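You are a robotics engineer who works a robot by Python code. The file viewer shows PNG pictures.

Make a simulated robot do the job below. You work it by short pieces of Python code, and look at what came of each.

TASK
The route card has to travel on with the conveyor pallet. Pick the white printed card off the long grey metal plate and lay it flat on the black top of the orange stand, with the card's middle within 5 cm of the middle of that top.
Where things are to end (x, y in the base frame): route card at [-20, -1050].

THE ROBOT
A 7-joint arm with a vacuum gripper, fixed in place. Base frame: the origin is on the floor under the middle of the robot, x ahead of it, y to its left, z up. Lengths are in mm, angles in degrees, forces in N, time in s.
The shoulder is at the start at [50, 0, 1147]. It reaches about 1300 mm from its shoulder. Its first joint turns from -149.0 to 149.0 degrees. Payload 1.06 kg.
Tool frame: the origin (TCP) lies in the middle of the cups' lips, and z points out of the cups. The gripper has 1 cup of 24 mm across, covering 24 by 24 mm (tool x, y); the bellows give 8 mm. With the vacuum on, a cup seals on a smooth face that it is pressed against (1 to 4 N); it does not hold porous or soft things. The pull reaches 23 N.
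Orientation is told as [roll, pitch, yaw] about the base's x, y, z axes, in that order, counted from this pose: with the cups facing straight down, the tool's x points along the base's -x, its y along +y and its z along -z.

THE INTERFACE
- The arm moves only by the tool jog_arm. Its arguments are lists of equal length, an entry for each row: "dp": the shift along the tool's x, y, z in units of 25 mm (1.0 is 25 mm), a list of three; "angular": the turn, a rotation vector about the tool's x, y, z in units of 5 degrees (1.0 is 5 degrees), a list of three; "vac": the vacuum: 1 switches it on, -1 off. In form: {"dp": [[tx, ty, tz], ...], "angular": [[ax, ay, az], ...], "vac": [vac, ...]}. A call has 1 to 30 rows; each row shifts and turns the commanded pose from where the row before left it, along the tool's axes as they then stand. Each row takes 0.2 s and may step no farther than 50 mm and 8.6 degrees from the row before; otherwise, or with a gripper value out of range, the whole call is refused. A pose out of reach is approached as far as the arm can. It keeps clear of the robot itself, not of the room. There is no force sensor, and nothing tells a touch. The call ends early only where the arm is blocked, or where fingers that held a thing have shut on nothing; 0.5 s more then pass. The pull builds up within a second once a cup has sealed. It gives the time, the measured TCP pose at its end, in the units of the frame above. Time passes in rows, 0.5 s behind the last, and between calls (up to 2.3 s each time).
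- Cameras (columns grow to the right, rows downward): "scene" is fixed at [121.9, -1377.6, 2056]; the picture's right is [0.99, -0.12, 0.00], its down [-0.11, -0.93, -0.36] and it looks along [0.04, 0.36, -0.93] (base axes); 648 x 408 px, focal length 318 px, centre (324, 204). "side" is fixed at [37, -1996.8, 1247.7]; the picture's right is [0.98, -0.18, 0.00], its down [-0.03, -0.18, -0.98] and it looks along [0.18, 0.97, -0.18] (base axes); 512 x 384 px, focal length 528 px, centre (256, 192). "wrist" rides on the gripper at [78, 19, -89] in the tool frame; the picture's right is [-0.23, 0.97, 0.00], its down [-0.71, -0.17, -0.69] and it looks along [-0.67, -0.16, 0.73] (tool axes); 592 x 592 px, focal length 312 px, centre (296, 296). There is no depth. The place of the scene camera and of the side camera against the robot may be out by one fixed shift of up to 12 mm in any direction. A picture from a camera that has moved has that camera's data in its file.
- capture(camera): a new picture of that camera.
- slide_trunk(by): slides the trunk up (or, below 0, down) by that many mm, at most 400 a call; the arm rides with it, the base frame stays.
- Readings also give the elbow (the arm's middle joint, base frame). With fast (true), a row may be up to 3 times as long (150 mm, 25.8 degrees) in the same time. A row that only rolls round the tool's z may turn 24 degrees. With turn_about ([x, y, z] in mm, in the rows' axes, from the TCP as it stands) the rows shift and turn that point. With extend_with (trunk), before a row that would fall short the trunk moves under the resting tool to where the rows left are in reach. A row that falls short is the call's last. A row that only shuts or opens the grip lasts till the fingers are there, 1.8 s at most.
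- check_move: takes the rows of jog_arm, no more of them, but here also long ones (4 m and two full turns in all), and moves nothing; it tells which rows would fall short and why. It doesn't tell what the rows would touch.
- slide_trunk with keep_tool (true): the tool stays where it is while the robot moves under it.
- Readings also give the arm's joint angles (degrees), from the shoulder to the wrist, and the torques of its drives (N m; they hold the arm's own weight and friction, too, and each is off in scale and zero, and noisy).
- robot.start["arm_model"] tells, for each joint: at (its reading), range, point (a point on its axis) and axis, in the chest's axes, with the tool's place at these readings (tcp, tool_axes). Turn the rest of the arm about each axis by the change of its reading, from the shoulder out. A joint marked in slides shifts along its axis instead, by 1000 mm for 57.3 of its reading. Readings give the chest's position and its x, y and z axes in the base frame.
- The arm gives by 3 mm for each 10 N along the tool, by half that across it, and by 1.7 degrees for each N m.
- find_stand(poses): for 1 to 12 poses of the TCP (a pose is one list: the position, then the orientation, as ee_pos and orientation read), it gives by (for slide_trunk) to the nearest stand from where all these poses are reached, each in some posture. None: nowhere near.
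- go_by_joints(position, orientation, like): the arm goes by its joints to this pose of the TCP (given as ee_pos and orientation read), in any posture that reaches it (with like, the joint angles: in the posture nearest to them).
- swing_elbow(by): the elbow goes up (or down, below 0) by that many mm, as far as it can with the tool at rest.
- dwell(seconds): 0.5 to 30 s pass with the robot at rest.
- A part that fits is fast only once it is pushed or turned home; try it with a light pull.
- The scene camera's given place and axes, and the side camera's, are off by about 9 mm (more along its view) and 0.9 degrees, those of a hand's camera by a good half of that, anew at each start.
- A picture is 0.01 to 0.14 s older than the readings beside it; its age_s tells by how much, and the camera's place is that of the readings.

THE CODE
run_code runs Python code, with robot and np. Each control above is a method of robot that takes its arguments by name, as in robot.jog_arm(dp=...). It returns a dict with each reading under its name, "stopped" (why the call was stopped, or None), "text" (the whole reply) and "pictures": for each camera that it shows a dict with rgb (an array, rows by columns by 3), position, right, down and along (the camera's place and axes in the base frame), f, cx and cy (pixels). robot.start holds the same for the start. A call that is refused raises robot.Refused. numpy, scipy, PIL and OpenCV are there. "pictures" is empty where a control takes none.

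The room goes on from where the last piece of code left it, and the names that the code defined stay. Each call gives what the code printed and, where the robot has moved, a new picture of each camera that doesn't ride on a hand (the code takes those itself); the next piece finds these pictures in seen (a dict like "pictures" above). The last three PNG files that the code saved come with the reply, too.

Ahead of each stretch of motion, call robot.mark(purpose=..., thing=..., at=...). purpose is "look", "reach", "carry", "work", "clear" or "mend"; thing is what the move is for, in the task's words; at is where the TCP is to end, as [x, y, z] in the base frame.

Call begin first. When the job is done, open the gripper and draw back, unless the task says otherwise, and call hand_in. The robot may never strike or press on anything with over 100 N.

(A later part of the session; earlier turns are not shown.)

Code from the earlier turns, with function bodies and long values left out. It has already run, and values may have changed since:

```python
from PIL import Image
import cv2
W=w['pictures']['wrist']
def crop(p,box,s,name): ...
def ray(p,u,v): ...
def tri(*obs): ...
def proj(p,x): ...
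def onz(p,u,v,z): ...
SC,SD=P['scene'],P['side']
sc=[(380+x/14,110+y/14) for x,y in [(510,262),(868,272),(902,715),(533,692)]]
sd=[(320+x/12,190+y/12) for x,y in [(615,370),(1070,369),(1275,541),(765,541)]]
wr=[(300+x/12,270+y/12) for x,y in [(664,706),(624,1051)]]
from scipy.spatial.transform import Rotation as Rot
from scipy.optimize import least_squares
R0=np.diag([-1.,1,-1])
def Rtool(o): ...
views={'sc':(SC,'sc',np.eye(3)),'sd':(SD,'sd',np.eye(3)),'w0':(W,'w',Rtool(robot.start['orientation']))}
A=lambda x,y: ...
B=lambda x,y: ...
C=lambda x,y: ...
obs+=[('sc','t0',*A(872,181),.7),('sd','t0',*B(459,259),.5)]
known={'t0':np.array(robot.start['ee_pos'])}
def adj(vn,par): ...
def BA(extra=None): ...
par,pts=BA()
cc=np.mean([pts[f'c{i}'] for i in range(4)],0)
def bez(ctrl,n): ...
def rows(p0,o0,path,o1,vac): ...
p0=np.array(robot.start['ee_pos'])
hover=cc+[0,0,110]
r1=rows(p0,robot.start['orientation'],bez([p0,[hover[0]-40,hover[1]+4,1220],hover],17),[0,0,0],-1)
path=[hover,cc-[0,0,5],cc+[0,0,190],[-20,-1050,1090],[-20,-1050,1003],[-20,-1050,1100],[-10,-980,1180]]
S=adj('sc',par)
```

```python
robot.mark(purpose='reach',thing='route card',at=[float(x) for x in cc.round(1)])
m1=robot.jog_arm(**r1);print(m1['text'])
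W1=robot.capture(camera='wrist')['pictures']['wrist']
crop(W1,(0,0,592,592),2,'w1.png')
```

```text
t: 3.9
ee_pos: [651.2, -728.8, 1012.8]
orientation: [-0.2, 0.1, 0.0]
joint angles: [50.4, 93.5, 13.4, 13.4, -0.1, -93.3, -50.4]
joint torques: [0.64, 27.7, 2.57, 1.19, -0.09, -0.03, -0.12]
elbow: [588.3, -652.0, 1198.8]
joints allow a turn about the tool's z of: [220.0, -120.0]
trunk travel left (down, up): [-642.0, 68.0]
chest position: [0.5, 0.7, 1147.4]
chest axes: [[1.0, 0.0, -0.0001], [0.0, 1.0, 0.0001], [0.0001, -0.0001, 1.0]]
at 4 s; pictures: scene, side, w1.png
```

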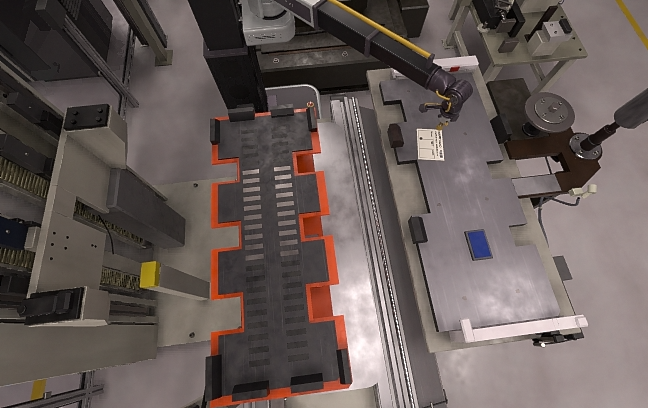

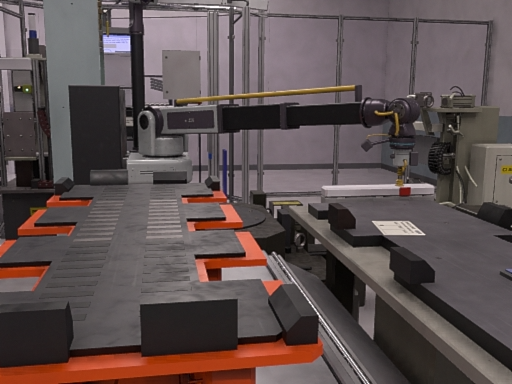

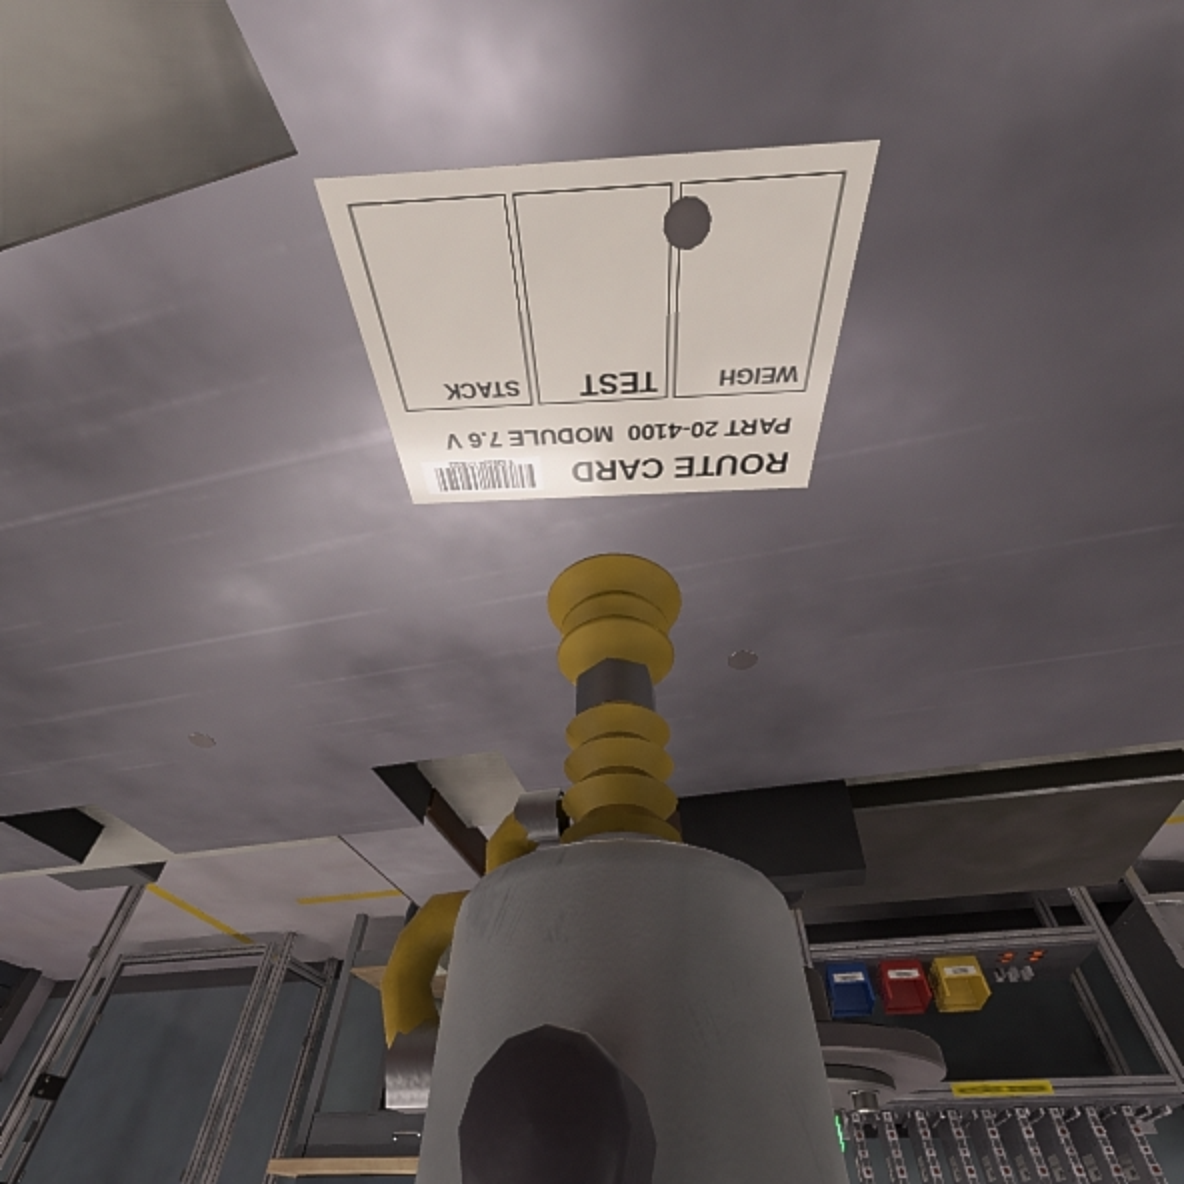

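```python
from scipy.ndimage import map_coordinates
def edgepts(img,pts_,nrm,L=4):
    out=[];t=np.linspace(-L,L,8*L*2+1)
    for p,n in zip(pts_,nrm):
        q=p+t[:,None]*n;g=np.abs(np.gradient(map_coordinates(img,[q[:,1]-.5,q[:,0]-.5],order=1)))
        g=np.clip(g-.4*g.max(),0,None);out.append(p+n*(g@t)/g.sum())
    return np.array(out)
def quad(p,c,L=3):
    img=p['rgb'].astype(float).mean(2);c=np.array(c,float);ls=[]
    for i in range(4):
        a,b=c[i],c[(i+1)%4];d=(b-a)/np.linalg.norm(b-a);n=np.array([-d[1],d[0]])
        e=edgepts(img,[a+(b-a)*s for s in np.linspace(.06,.94,50)],[n]*50,L)
        vx,vy,x,y=cv2.fitLine(e.astype(np.float32),cv2.DIST_HUBER,0,.01,.01).ravel();ls.append(np.array([-vy,vx,vy*x-vx*y]))
    o=[np.cross(ls[i-1],ls[i]) for i in range(4)];return np.array([x[:2]/x[2] for x in o])
q1=quad(W1,np.array([(880,139),(807,487),(414,503),(314,179)])/2);print(q1)
views['w1']=(W1,'w',Rtool(m1['orientation']))
obs+=[('w1',f'c{i}',*q1[i],.4) for i in range(4)]
rgb=W1['rgb'].astype(float);yel=rgb[...,2]
th=np.radians(np.linspace(175,365,20));ep=np.stack([307.3+33.3*np.cos(th),300.5+24*np.sin(th)],1);nn=np.stack([np.cos(th)/33,np.sin(th)/24],1);nn/=np.linalg.norm(nn,axis=1)[:,None]
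lip=edgepts(yel,ep,nn,3)
im=cv2.resize(W1['rgb'][250:370,250:370],None,fx=8,fy=8,interpolation=cv2.INTER_CUBIC)
for u,v in lip: cv2.circle(im,(int((u-250)*8),int((v-250)*8)),3,(255,0,0),-1)
for a in np.linspace(0,6.28,40):
    u,v=proj(W1,np.array(m1['ee_pos'])+12*np.array([np.cos(a),np.sin(a),0]));cv2.circle(im,(int((u-250)*8),int((v-250)*8)),2,(0,255,0),-1)
Image.fromarray(im).save('a.png')
crop(seen['side'],(370,150,440,245),12,'b.png');crop(seen['scene'],(405,90,475,170),12,'c.png')
print(proj(adj('sd',par),m1['ee_pos']),proj(adj('sc',par),m1['ee_pos']))
par,pts=BA()
```

```text
[[440.12378  69.8514 ]
 [403.72687 243.58757]
 [206.82544 251.9754 ]
 [156.66254  89.69699]]
[399.87560729 186.29595636] [439.3454355  128.81924971]
cost 26.306475864951885 dof 49
[[  2.91  -2.6   -6.16  -0.25  -0.06  -0.38]
 [  0.44 -12.18  -3.87   0.12  -0.57   0.17]
 [  1.63  -0.47   2.22   0.05   0.32   0.21]]
c0 [ 614.7 -644.9  899.9] [1.4 2.5 2.4]
c1 [ 720.2 -664.4  900.1] [1.8 2.4 2.4]
c2 [ 692.5 -812.8  899.9] [1.5 2.3 2.4]
c3 [ 587.3 -793.6  899.8] [1.3 2.3 2.4]
s0 [ 159.9 -756.3 1007.4] [1.5 2.4 1.6]
s1 [  82.  -757.1 1007.3] [1.4 2.4 1.6]
s2 [ 190.7 -767.7  999.3] [1.5 2.4 1.8]
s3 [  160.2 -1006.6  1007.7] [1.5 2.8 1.7]
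s4 [  191.1 -1018.6  1000.6] [1.6 2.7 1.9]
s5 [ 160.2 -861.4 1007.1] [1.5 2.5 1.6]
s6 [ 190.5 -848.3  999.9] [1.5 2.4 1.8]
s7 [   83.9 -1005.6  1007.5] [1.8 3.1 1.7]
at 4 s; pictures: a.png, b.png, c.png
```

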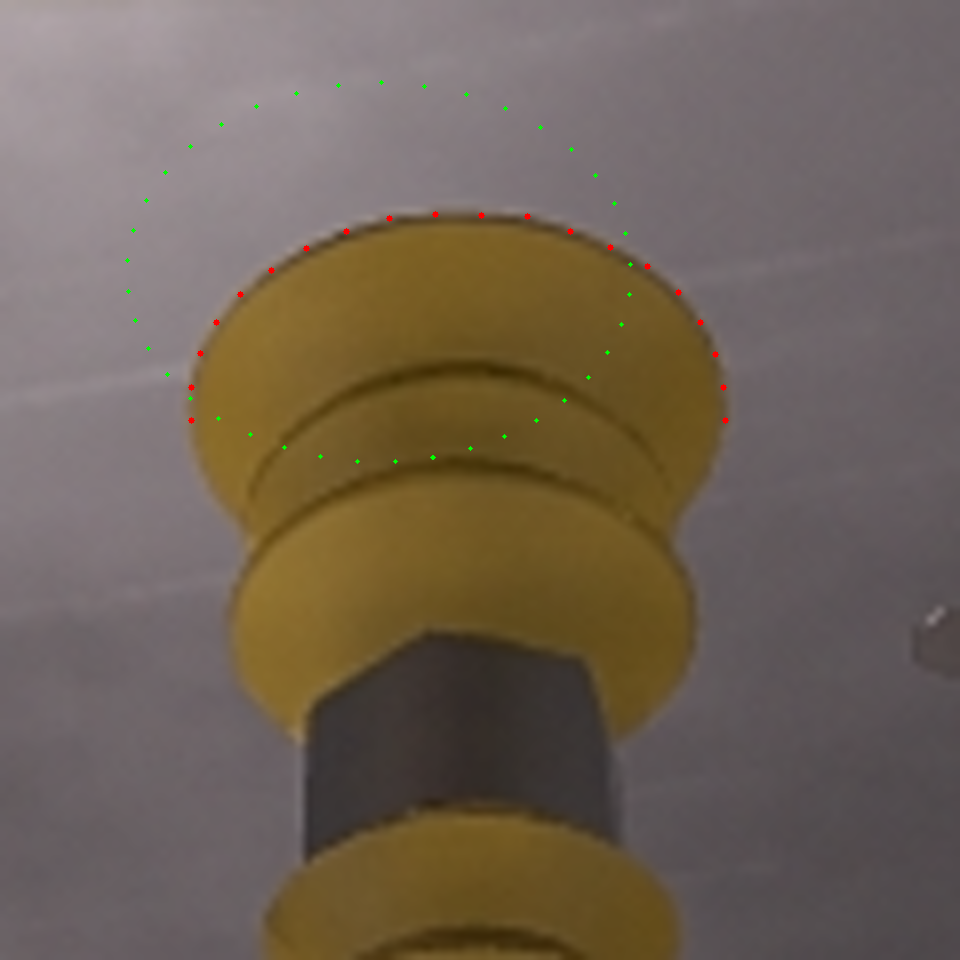

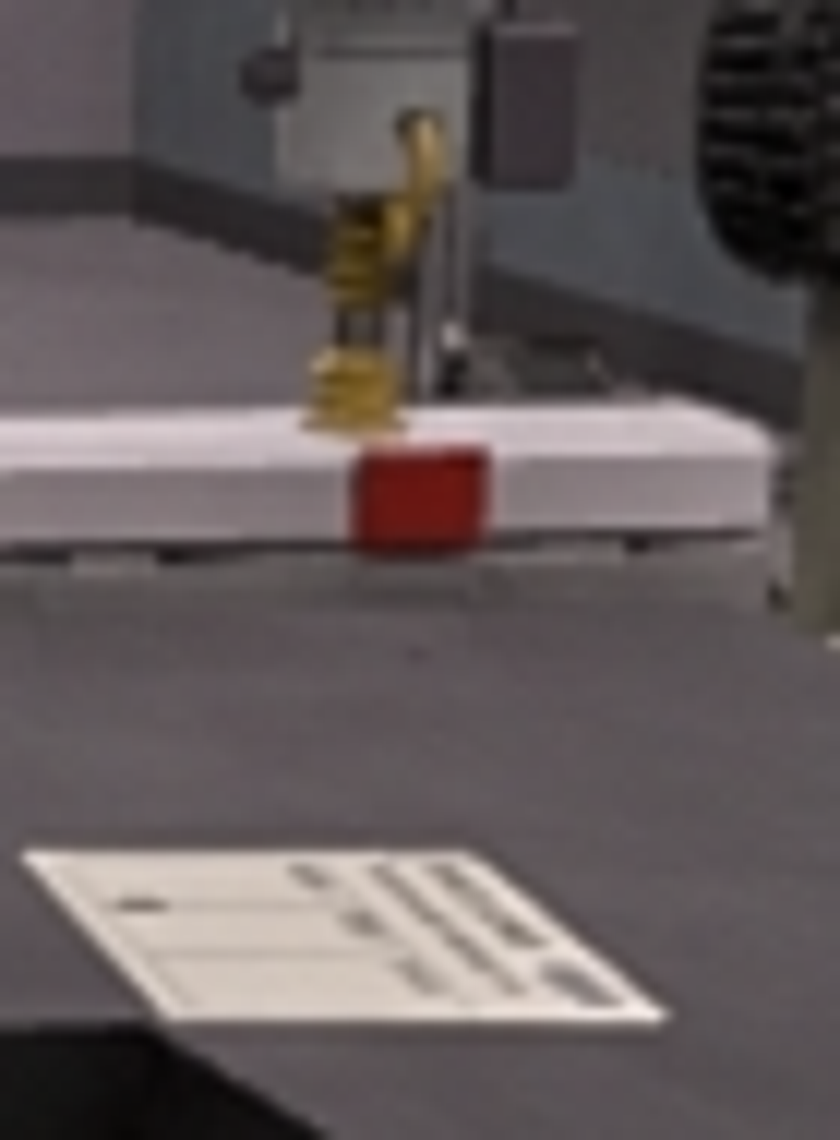

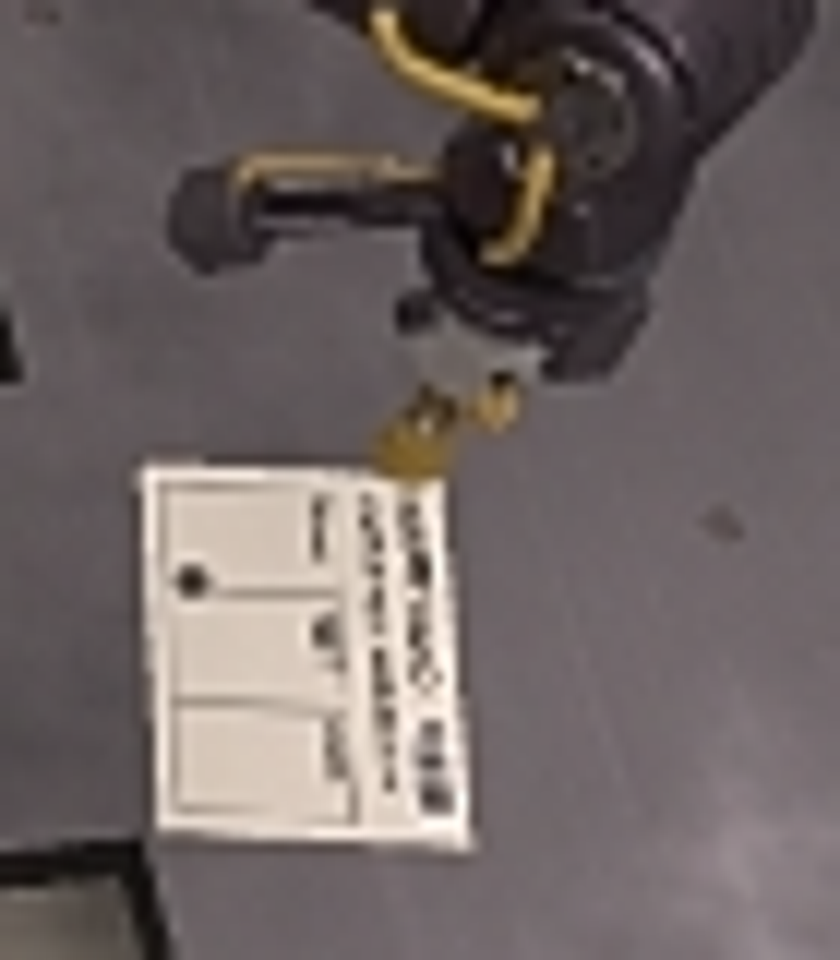

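```python
obs+=[('sc','t1',405+409/12,90+455/12,.6),('sd','t1',370+354/12,150+428/12,.4)]
known['t1']=np.array(m1['ee_pos'])
def ex(x,pts,cams):
    t=known['t1'];return np.array([np.linalg.norm(onz(cams['w1'],u,v,t[2])-t)-12 for u,v in lip])/.3
par,pts=BA(ex)
cc=np.mean([pts[f'c{i}'] for i in range(4)],0);print(cc,[np.linalg.norm(pts[f'c{i}']-pts[f'c{(i+1)%4}']) for i in range(4)])
```

```text
cost 43.99133692954281 dof 73
[[ 2.990e+00  2.040e+00 -6.290e+00 -4.900e-01  1.000e-02 -4.800e-01]
 [-2.500e-01 -1.167e+01 -3.300e+00  8.000e-02 -4.800e-01  1.400e-01]
 [ 2.000e+00 -2.490e+00  6.970e+00  1.900e-01  1.700e-01  2.500e-01]]
c0 [ 614.  -648.6  898.7] [0.6 0.8 1.1]
c1 [ 718.  -667.7  898.9] [0.9 0.7 1.2]
c2 [ 690.9 -814.   898.5] [0.7 0.7 1.1]
c3 [ 587.1 -794.8  898.6] [0.5 0.7 1.1]
s0 [ 159.3 -757.9 1007.1] [0.8 1.1 1.2]
s1 [  82.3 -758.6 1007.1] [0.8 1.2 1.3]
s2 [ 190.  -769.3  999.1] [0.8 1.2 1.4]
s3 [  159.6 -1006.2  1007.3] [1.  2.  1.3]
s4 [  190.5 -1018.5  1000.1] [1.1 1.9 1.5]
s5 [ 159.7 -862.1 1006.8] [0.8 1.4 1.3]
s6 [ 189.8 -849.3  999.5] [0.9 1.4 1.4]
s7 [   83.4 -1005.6  1007.2] [1.3 2.5 1.3]
[ 652.50078967 -731.27431233  898.6736039 ] [np.float64(105.65443706309803), np.float64(148.71367006156615), np.float64(105.4872168926448), np.float64(148.6636661440099)]
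at 4 s; pictures: none, as the robot has not moved
```

```python
p1=np.array(m1['ee_pos']);g=np.array([652.4,-731.0,895.5])
zs=[1003,980,952,928,912,903,898.5,895.5,895.5,895.5];fr=[.1,.4,.7,.9,1,1,1,1,1,1]
path=np.array([[*(p1[:2]+(g[:2]-p1[:2])*f),z] for z,f in zip(zs,fr)])
robot.mark(purpose='reach',thing='route card',at=g.tolist())
m2=robot.jog_arm(**rows(p1,m1['orientation'],path,m1['orientation'],[-1]*7+[1]*3));print(m2['text'])
W2=robot.capture(camera='wrist')['pictures']['wrist']
crop(W2,(0,0,592,592),2,'w2.png')
```

```text
t: 5.9
ee_pos: [652.8, -729.9, 895.8]
orientation: [-0.2, 0.1, 0.0]
joint angles: [50.4, 86.5, 13.4, 13.4, -0.1, -86.4, -50.5]
joint torques: [0.16, 11.55, 0.66, 0.38, -0.02, 0.12, -0.13]
elbow: [590.0, -652.1, 1095.6]
joints allow a turn about the tool's z of: [220.0, -120.0]
trunk travel left (down, up): [-642.0, 68.0]
chest position: [0.1, 1.1, 1147.4]
chest axes: [[1.0, -0.0001, 0.0003], [0.0001, 1.0, -0.0002], [-0.0003, 0.0002, 1.0]]
at 6 s; pictures: scene, side, w2.png
```

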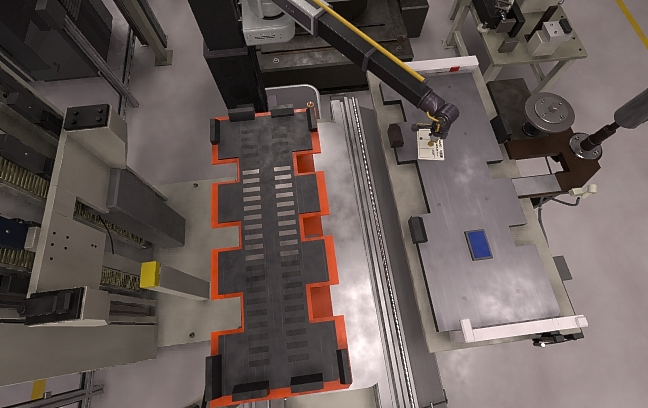

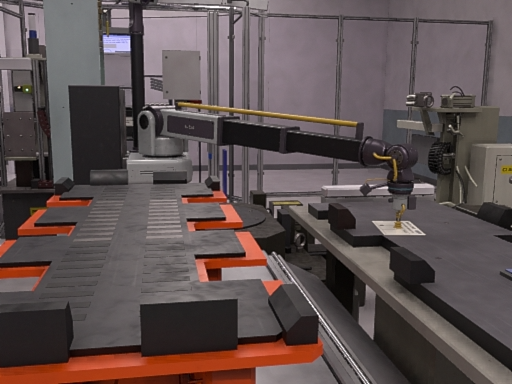

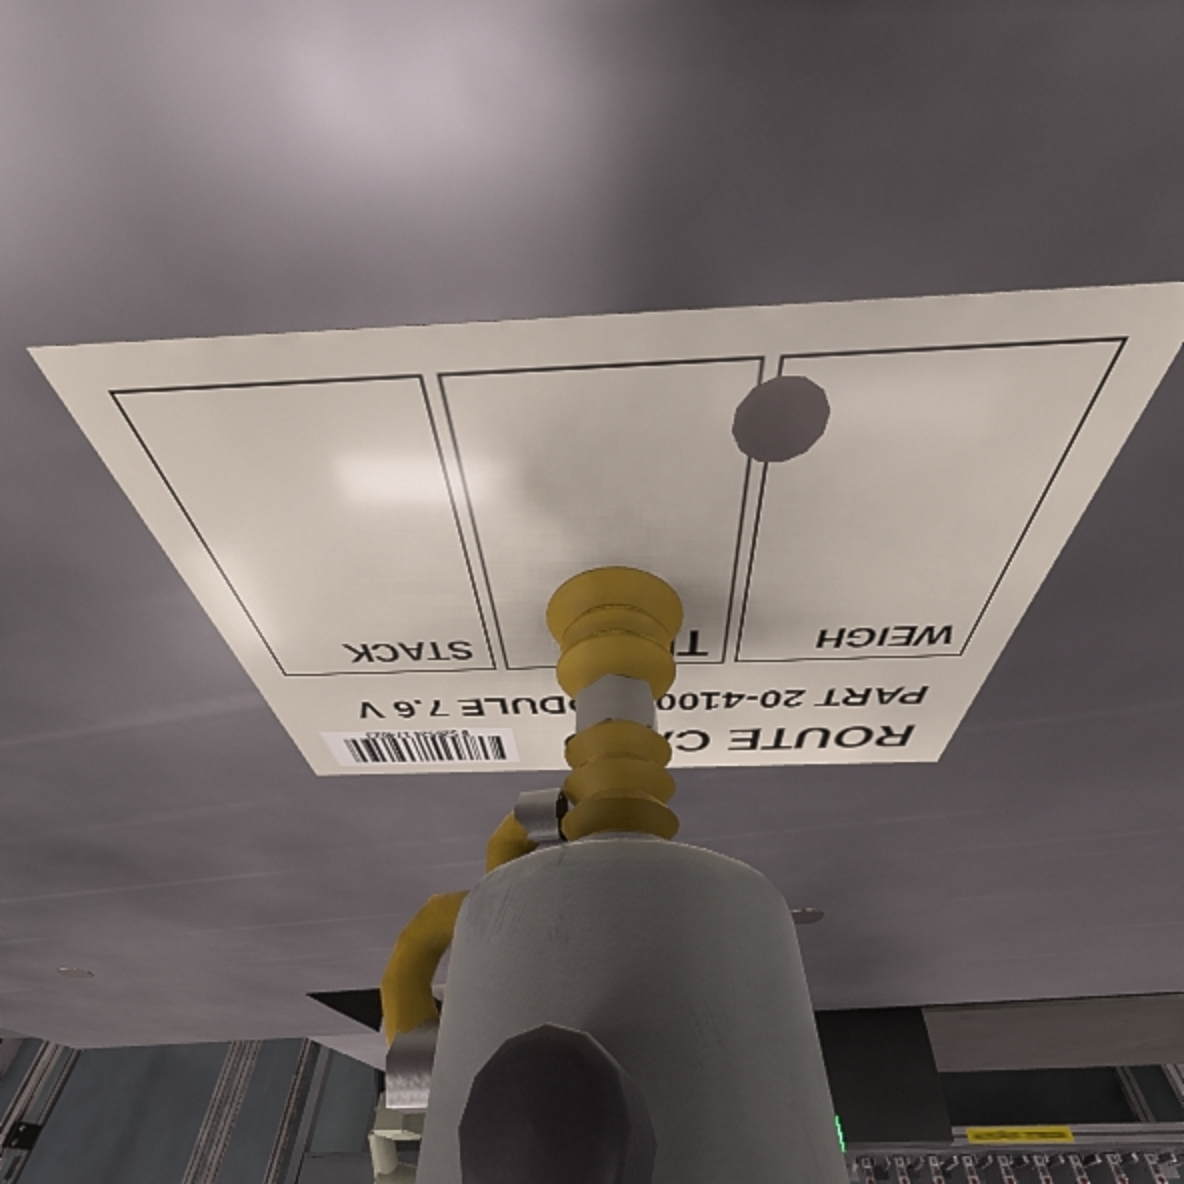

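```python
q2=quad(W2,np.array([(1218,280),(938,761),(317,775),(26,348)])/2);print(q2)
views['w2']=(W2,'w',Rtool(m2['orientation']))
obs+=[('w2',f'c{i}',*q2[i],1.5) for i in range(4)]
par,pts=BA(ex)
p2=np.array(m2['ee_pos'])
robot.mark(purpose='carry',thing='route card',at=[-20,-1050,1006])
path=p2+np.array([[0,0,3],[0,0,11],[0,0,28],[0,0,52],[-2,0,72],[-4,-1,82]])
m3=robot.jog_arm(**rows(p2,m2['orientation'],path,m2['orientation'],1));print(m3['text'])
W3=robot.capture(camera='wrist')['pictures']['wrist']
crop(W3,(0,0,592,592),2,'w3.png')
```

```text
code7:7: RuntimeWarning: invalid value encountered in divide
  g=np.clip(g-.4*g.max(),0,None);out.append(p+n*(g@t)/g.sum())
code7:15: RuntimeWarning: invalid value encountered in divide
  o=[np.cross(ls[i-1],ls[i]) for i in range(4)];return np.array([x[:2]/x[2] for x in o])
[[       nan        nan]
 [       nan        nan]
 [158.4215   387.5533  ]
 [ 13.045438 173.97325 ]]
Traceback (most recent call last):
  File "code10", line 5, in <module>
    par,pts=BA(ex)
            ~~^^^^
  File "code4", line 34, in BA
    s=least_squares(f,x0)
ValueError: Initial guess is outside of provided bounds
at 6 s; pictures: none, as the robot has not moved
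```

```python
obs=[o for o in obs if np.isfinite(o[2])]+[('w2','c1',469,380.5,1.5)]
par,pts=BA(ex)
p2=np.array(m2['ee_pos'])
robot.mark(purpose='carry',thing='route card',at=[-20,-1050,1006])
path=p2+np.array([[0,0,3],[0,0,11],[0,0,28],[0,0,52],[-2,0,72],[-4,-1,82]])
m3=robot.jog_arm(**rows(p2,m2['orientation'],path,m2['orientation'],1));print(m3['text'])
W3=robot.capture(camera='wrist')['pictures']['wrist']
crop(W3,(0,0,592,592),2,'w3.png')
```

```text
cost 47.82406813189422 dof 79
[[  4.03   2.38  -6.34  -0.52  -0.    -0.4 ]
 [  1.53 -10.24  -2.45   0.05  -0.52   0.19]
 [  1.8   -2.31   7.5    0.38   0.1    0.22]]
c0 [ 614.  -649.7  900. ] [0.6 0.5 0.8]
c1 [ 717.  -668.6  900.3] [0.7 0.4 0.8]
c2 [ 690.6 -813.8  899.9] [0.6 0.6 0.8]
c3 [ 587.5 -794.7  900. ] [0.5 0.6 0.8]
s0 [ 159.8 -758.6 1007.9] [0.7 0.9 1.2]
s1 [  82.9 -759.4 1007.8] [0.6 1.  1.2]
s2 [ 190.5 -770.1  999.7] [0.8 1.  1.4]
s3 [  160.4 -1007.1  1008.1] [0.9 1.8 1.2]
s4 [  191.2 -1019.3  1001.1] [1.  1.7 1.4]
s5 [ 160.3 -862.8 1007.6] [0.8 1.2 1.2]
s6 [ 190.4 -850.  1000.3] [0.8 1.2 1.3]
s7 [   84.3 -1006.2  1008. ] [1.2 2.4 1.3]
t: 7.5
ee_pos: [648.4, -731.3, 977.4]
orientation: [-0.2, 0.1, 0.1]
joint angles: [50.7, 91.4, 13.3, 13.3, -0.1, -91.2, -50.7]
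joint torques: [0.78, 14.63, 1.29, 0.42, -0.12, -0.2, -0.14]
elbow: [583.2, -653.8, 1167.5]
joints allow a turn about the tool's z of: [220.0, -120.0]
trunk travel left (down, up): [-642.0, 68.0]
chest position: [0.4, 0.8, 1147.4]
chest axes: [[1.0, 0.0, 0.0], [0.0, 1.0, 0.0], [0.0, 0.0, 1.0]]
at 8 s; pictures: scene, side, w3.png
```

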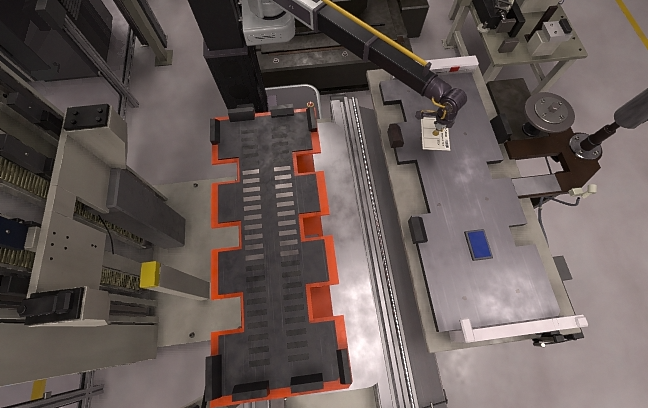

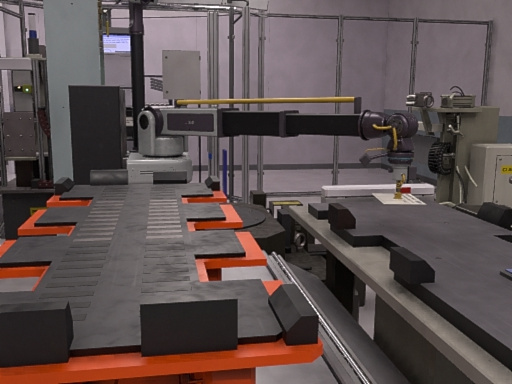

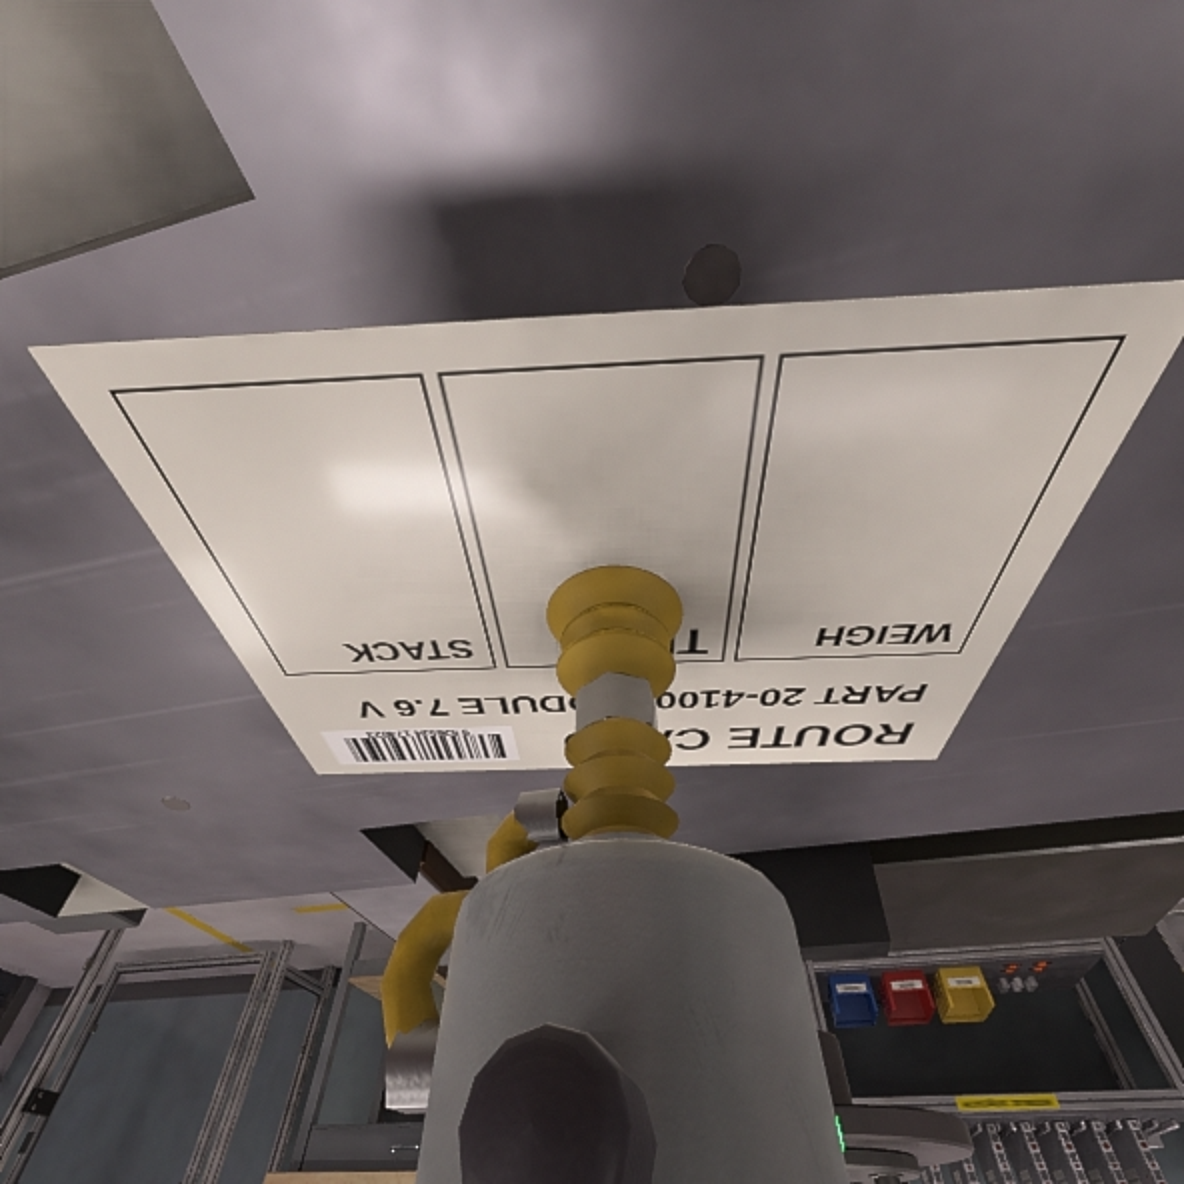

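```python
p3=np.array(m3['ee_pos']);h=np.array([-20,-1050,1050.])
path=bez([p3,[600,-760,1150],[10,-1050,1160],h],22)
print(path.round()[::2])
r4=rows(p3,m3['orientation'],path,[0,0,10.4],1)
ck=robot.check_move(**r4)['text'];print(ck,np.linalg.norm(r4['dp'],axis=1).max()*25)
if 'every row' in ck:
    robot.mark(purpose='carry',thing='route card',at=[-20,-1050,1005])
    m4=robot.jog_arm(**r4);print(m4['text'])
    W4=robot.capture(camera='wrist')['pictures']['wrist']
    crop(W4,(0,0,592,592),2,'w4.png')
    crop(seen['side'],(60,130,260,290),7,'b.png')
```

```text
[[  646.  -733.   985.]
 [  613.  -750.  1030.]
 [  547.  -783.  1069.]
 [  476.  -819.  1093.]
 [  402.  -855.  1109.]
 [  327.  -892.  1118.]
 [  252.  -928.  1122.]
 [  176.  -964.  1120.]
 [  101.  -999.  1111.]
 [   27. -1033.  1091.]
 [  -17. -1050.  1058.]]
every row is in reach 41.85524525818065
t: 12.6
ee_pos: [-20.9, -1050.0, 1045.0]
orientation: [-0.2, -0.3, 10.2]
joint angles: [93.9, 94.9, 16.5, 16.5, 0.3, -94.9, -104.2]
joint torques: [0.22, 16.69, 2.35, 0.6, -0.12, -0.14, -0.09]
elbow: [-15.6, -949.9, 1231.5]
joints allow a turn about the tool's z of: [270.0, -60.0]
trunk travel left (down, up): [-642.0, 68.0]
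chest position: [0.4, 0.8, 1147.4]
chest axes: [[1.0, 0.0, 0.0], [0.0, 1.0, 0.0], [0.0, 0.0, 1.0]]
at 13 s; pictures: scene, side, w4.png, b.png
```

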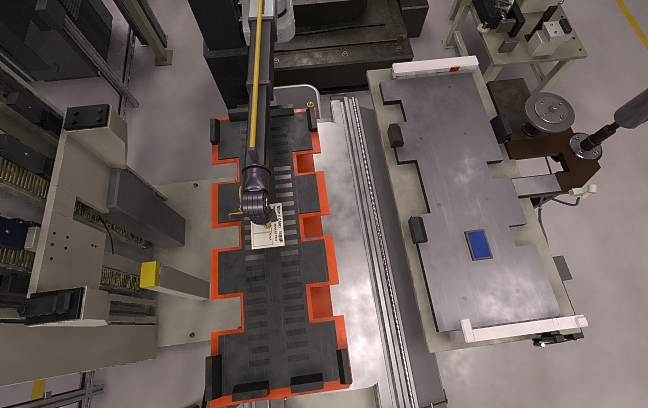

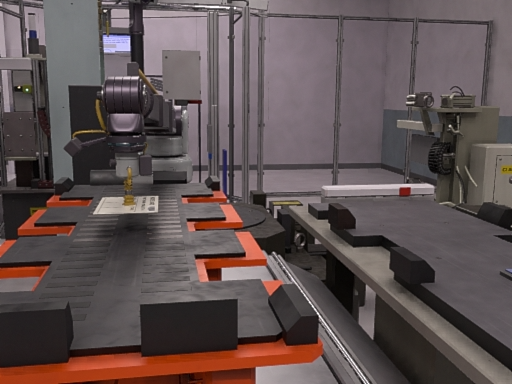

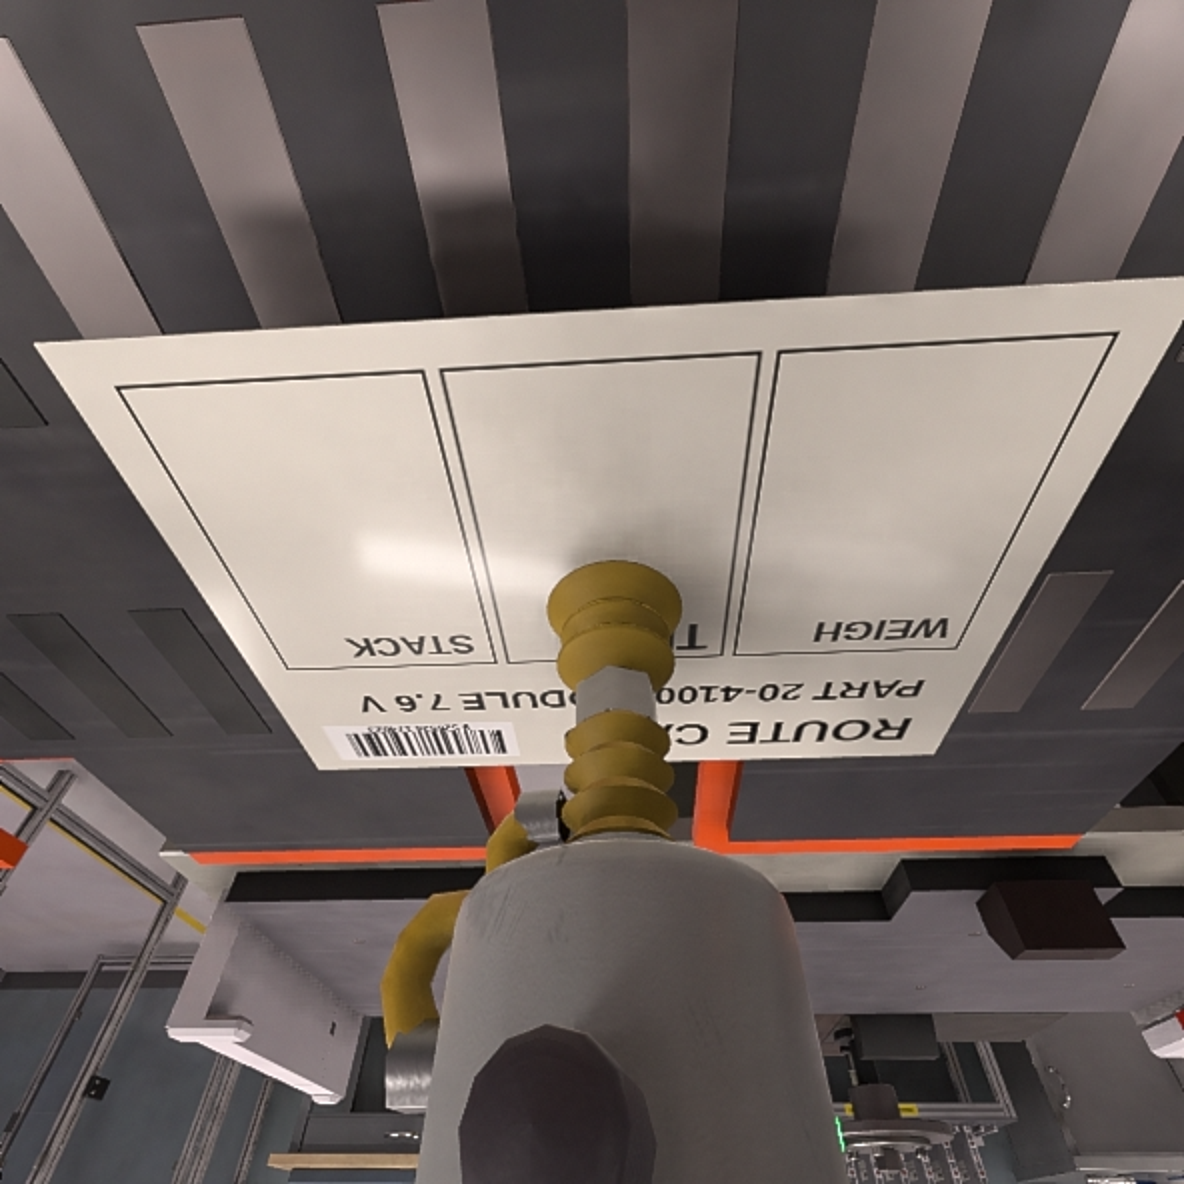

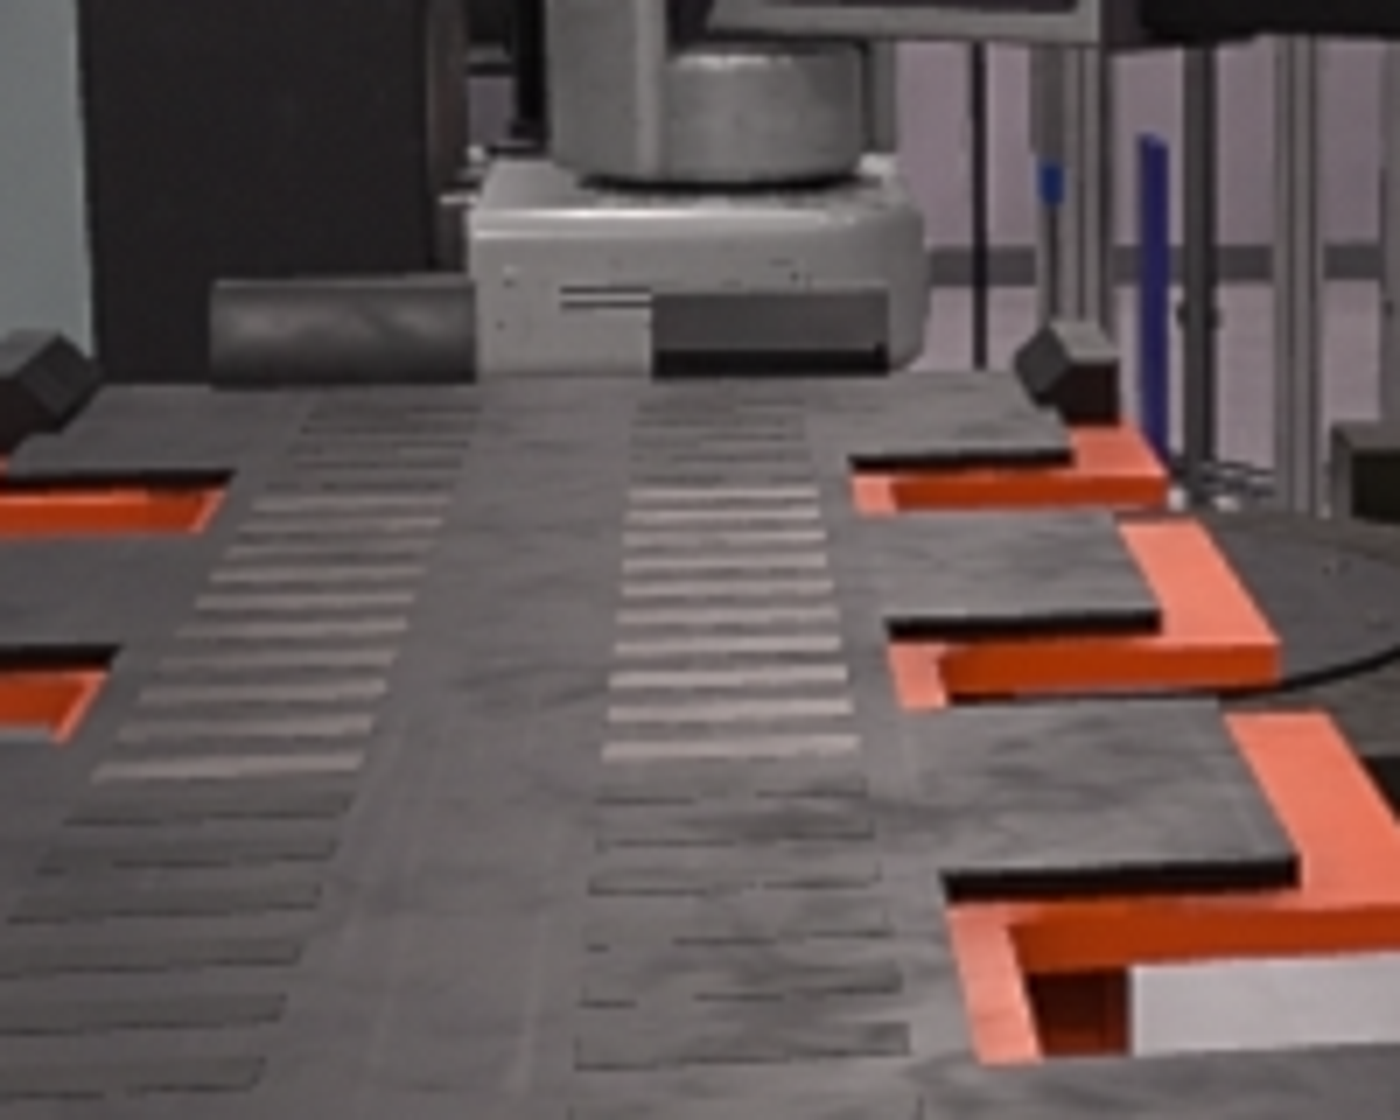

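```python
views['w4']=(W4,'w',Rtool(m4['orientation']))
S=adj('sc',par);V=adj('w4',par)
def prof(cam,img,x,ys,z):
    uv=np.array([proj(cam,[x,y,z]) for y in ys]);return map_coordinates(img.astype(float).mean(2),[uv[:,1]-.5,uv[:,0]-.5],order=1)
from scipy.signal import find_peaks
from scipy.ndimage import gaussian_filter1d as gf
for x in(-75,35):
    ys=np.arange(-1150,-780,.25);g=gf(prof(S,SC['rgb'],x,ys,1008),6,order=1)
    e=ys[find_peaks(g,height=.25*g.max(),distance=100)[0]];print(e,np.polyfit(np.arange(len(e)),e,1))
for z in(1004,1008,1012):
    ys=np.arange(-1150,-950,.1);g=gf(prof(V,W4['rgb'],-80,ys,z),6,order=1)
    e=ys[find_peaks(g,height=.15*g.max(),distance=250)[0]];print(z,e.round(1),np.polyfit(np.arange(len(e)),e,1),onz(V,728/2,841/2,z).round(1),onz(V,1085/2,834/2,z).round(1))
print(proj(adj('sd',par),m4['ee_pos']))
crop(seen['side'],(80,170,180,240),14,'b.png')
```

```text
[-1147.5  -1112.75 -1078.25 -1043.25 -1008.5   -974.    -940.    -905.
  -870.25  -834.  ] [   34.72424242 -1147.60909091]
[-1112.75 -1078.   -1042.75 -1009.25  -972.75  -938.5   -903.5   -868.
  -835.  ] [   34.8375     -1112.73888889]
1004 [-1117.7 -1081.4 -1045.2 -1008.8  -972.5] [   36.3  -1117.72] [  170.4 -1006.4  1004. ] [ 171.  -853.4 1004. ]
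1008 [-1115.6 -1080.4 -1045.4 -1010.1  -974.9] [   35.17 -1115.62] [  161.6 -1007.8  1008. ] [ 162.2 -859.7 1008. ]
1012 [-1147.4 -1113.3 -1079.4 -1045.5 -1011.3  -977.4] [   33.99714286 -1147.37619048] [  152.8 -1009.2  1012. ] [ 153.4 -866.  1012. ]
[129.27191278 206.15780613]
at 13 s; pictures: b.png
```

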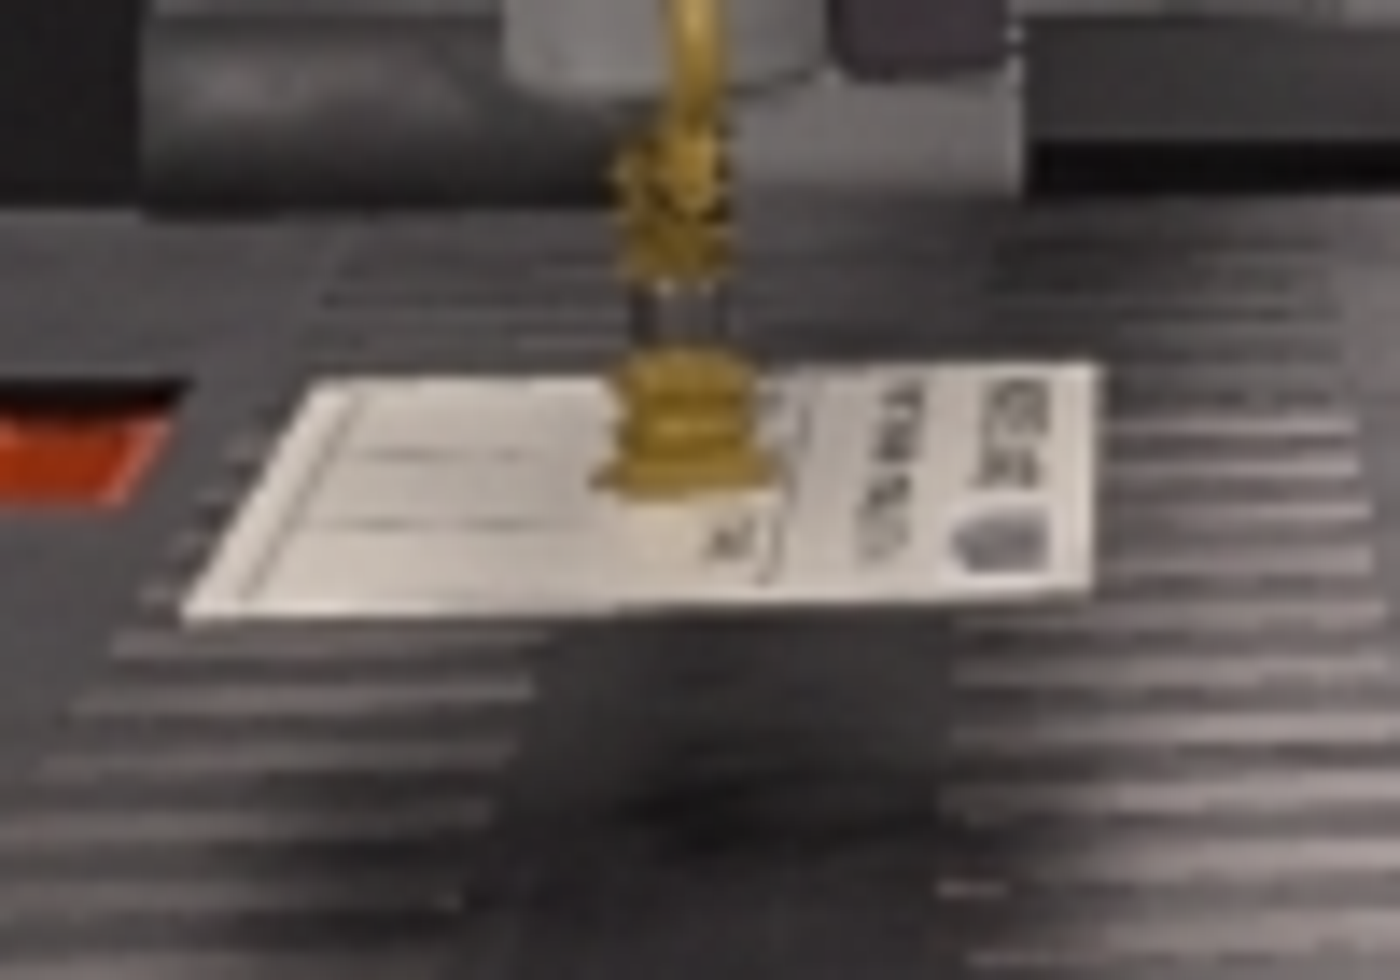

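```python
p4=np.array(m4['ee_pos'])
path=np.array([[-20.5,-1050,1037],[-20,-1050.5,1024],[-20,-1051,1014],[-20,-1051,1008.5],[-20,-1051,1006]])
robot.mark(purpose='carry',thing='route card',at=[-20,-1051,1006])
m5=robot.jog_arm(**rows(p4,m4['orientation'],path,m4['orientation'],1));print(m5['text'])
W5=robot.capture(camera='wrist')['pictures']['wrist']
crop(W5,(0,0,592,592),2,'w5.png')
for w_ in(W1,W2,W3,W4,W5): print(edgepts(w_['rgb'][...,2].astype(float),[np.array([307.5,281.])],[np.array([0,1.])],8))
views['w5']=(W5,'w',Rtool(m5['orientation']));V=adj('w5',par)
for z in(1007,1009,1011):
    ys=np.arange(-1130,-990,.1);g=gf(prof(V,W5['rgb'],-85,ys,z),6,order=1)
    e=ys[find_peaks(g,height=.15*g.max(),distance=250)[0]];print(z,e.round(1),np.polyfit(np.arange(len(e)),e,1))
```

```text
t: 13.8
ee_pos: [-19.2, -1051.0, 1007.0]
orientation: [-0.1, -0.3, 10.2]
joint angles: [93.8, 92.8, 16.4, 16.4, 0.3, -92.8, -104.1]
joint torques: [0.64, 14.8, 1.61, 0.23, -0.15, -0.12, -0.12]
elbow: [-13.3, -952.2, 1195.5]
joints allow a turn about the tool's z of: [270.0, -60.0]
trunk travel left (down, up): [-642.0, 68.0]
chest position: [0.4, 0.8, 1147.4]
chest axes: [[1.0, 0.0, 0.0], [0.0, 1.0, 0.0], [0.0, 0.0, 1.0]]
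[[307.5        276.66464891]]
[[307.5        283.01521661]]
[[307.5        282.68918919]]
[[307.5      279.997151]]
[[307.5        279.98577681]]
1007 [-1120.6 -1081.2 -1046.1 -1011.4] [   36.27 -1119.23]
1009 [-1119.2 -1080.4 -1046.2 -1012.3] [   35.49 -1117.76]
1011 [-1117.7 -1079.6 -1046.4 -1013.3] [   34.64 -1116.21]
at 14 s; pictures: scene, side, w5.png
```

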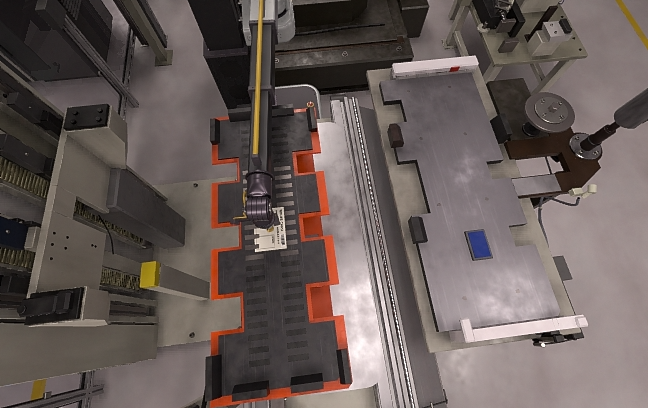

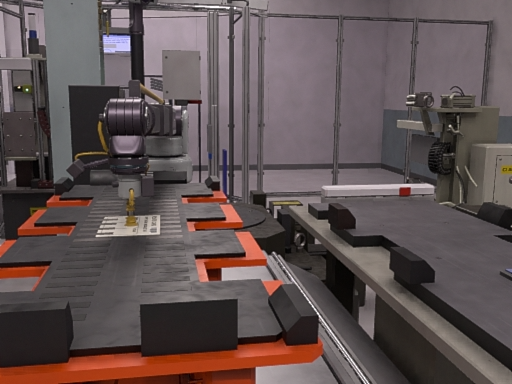

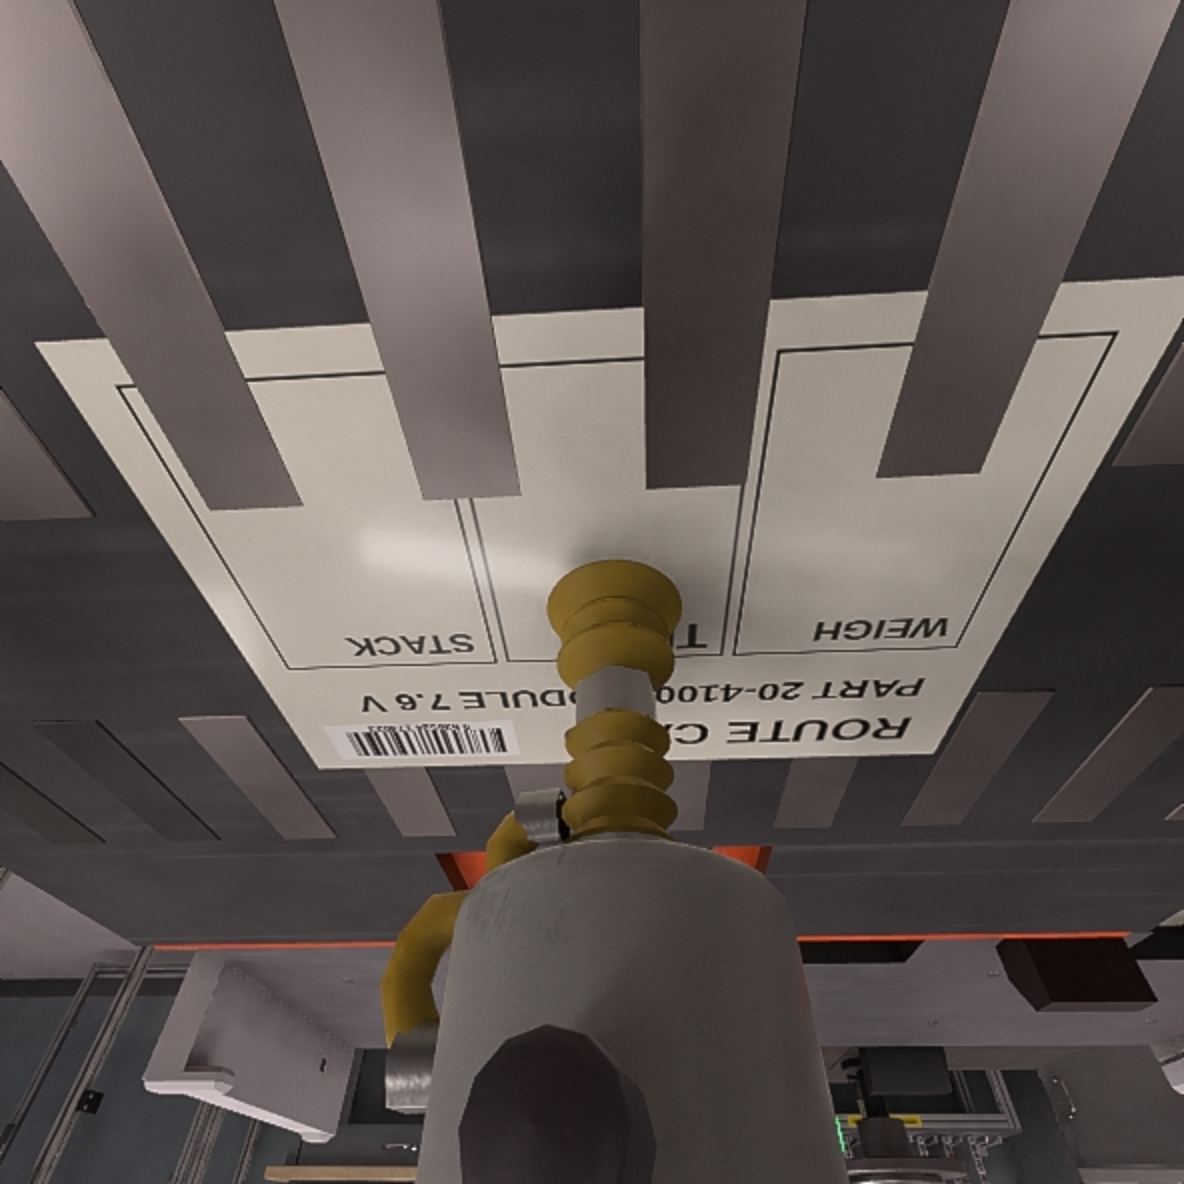

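```python
p5=np.array(m5['ee_pos']);e=np.array([-14,-975,1170.]);b=p5-[0,0,.6]
path=np.vstack([b,b,b,b,b+[0,0,3],b+[0,0,10],bez([b+[0,0,10],b+[0,0,100],e],7)])
robot.mark(purpose='clear',thing='route card',at=e.tolist())
m6=robot.jog_arm(**rows(p5,m5['orientation'],path,m5['orientation'],[1]+[-1]*(len(path)-1)));print(m6['text'])
W6=robot.capture(camera='wrist')['pictures']['wrist']
crop(W6,(0,0,592,592),2,'w6.png')
S6=robot.capture(camera='scene')['pictures']['scene'];D6=robot.capture(camera='side')['pictures']['side']
crop(S6,(220,190,320,270),12,'a.png');crop(D6,(70,190,190,260),12,'b.png')
```

```text
t: 17.1
ee_pos: [-14.6, -975.0, 1168.1]
orientation: [0.3, -0.3, 10.3]
joint angles: [93.9, 102.3, 15.0, 15.0, 0.3, -102.7, -104.1]
joint torques: [0.81, 28.61, 8.44, 5.52, -0.09, -0.16, -0.15]
elbow: [-7.7, -878.4, 1341.8]
joints allow a turn about the tool's z of: [270.0, -60.0]
trunk travel left (down, up): [-642.0, 68.0]
chest position: [0.3, 0.6, 1147.4]
chest axes: [[1.0, 0.0, 0.0001], [0.0, 1.0, 0.0001], [-0.0001, -0.0001, 1.0]]
at 17 s; pictures: scene, side, w6.png, a.png, b.png
```

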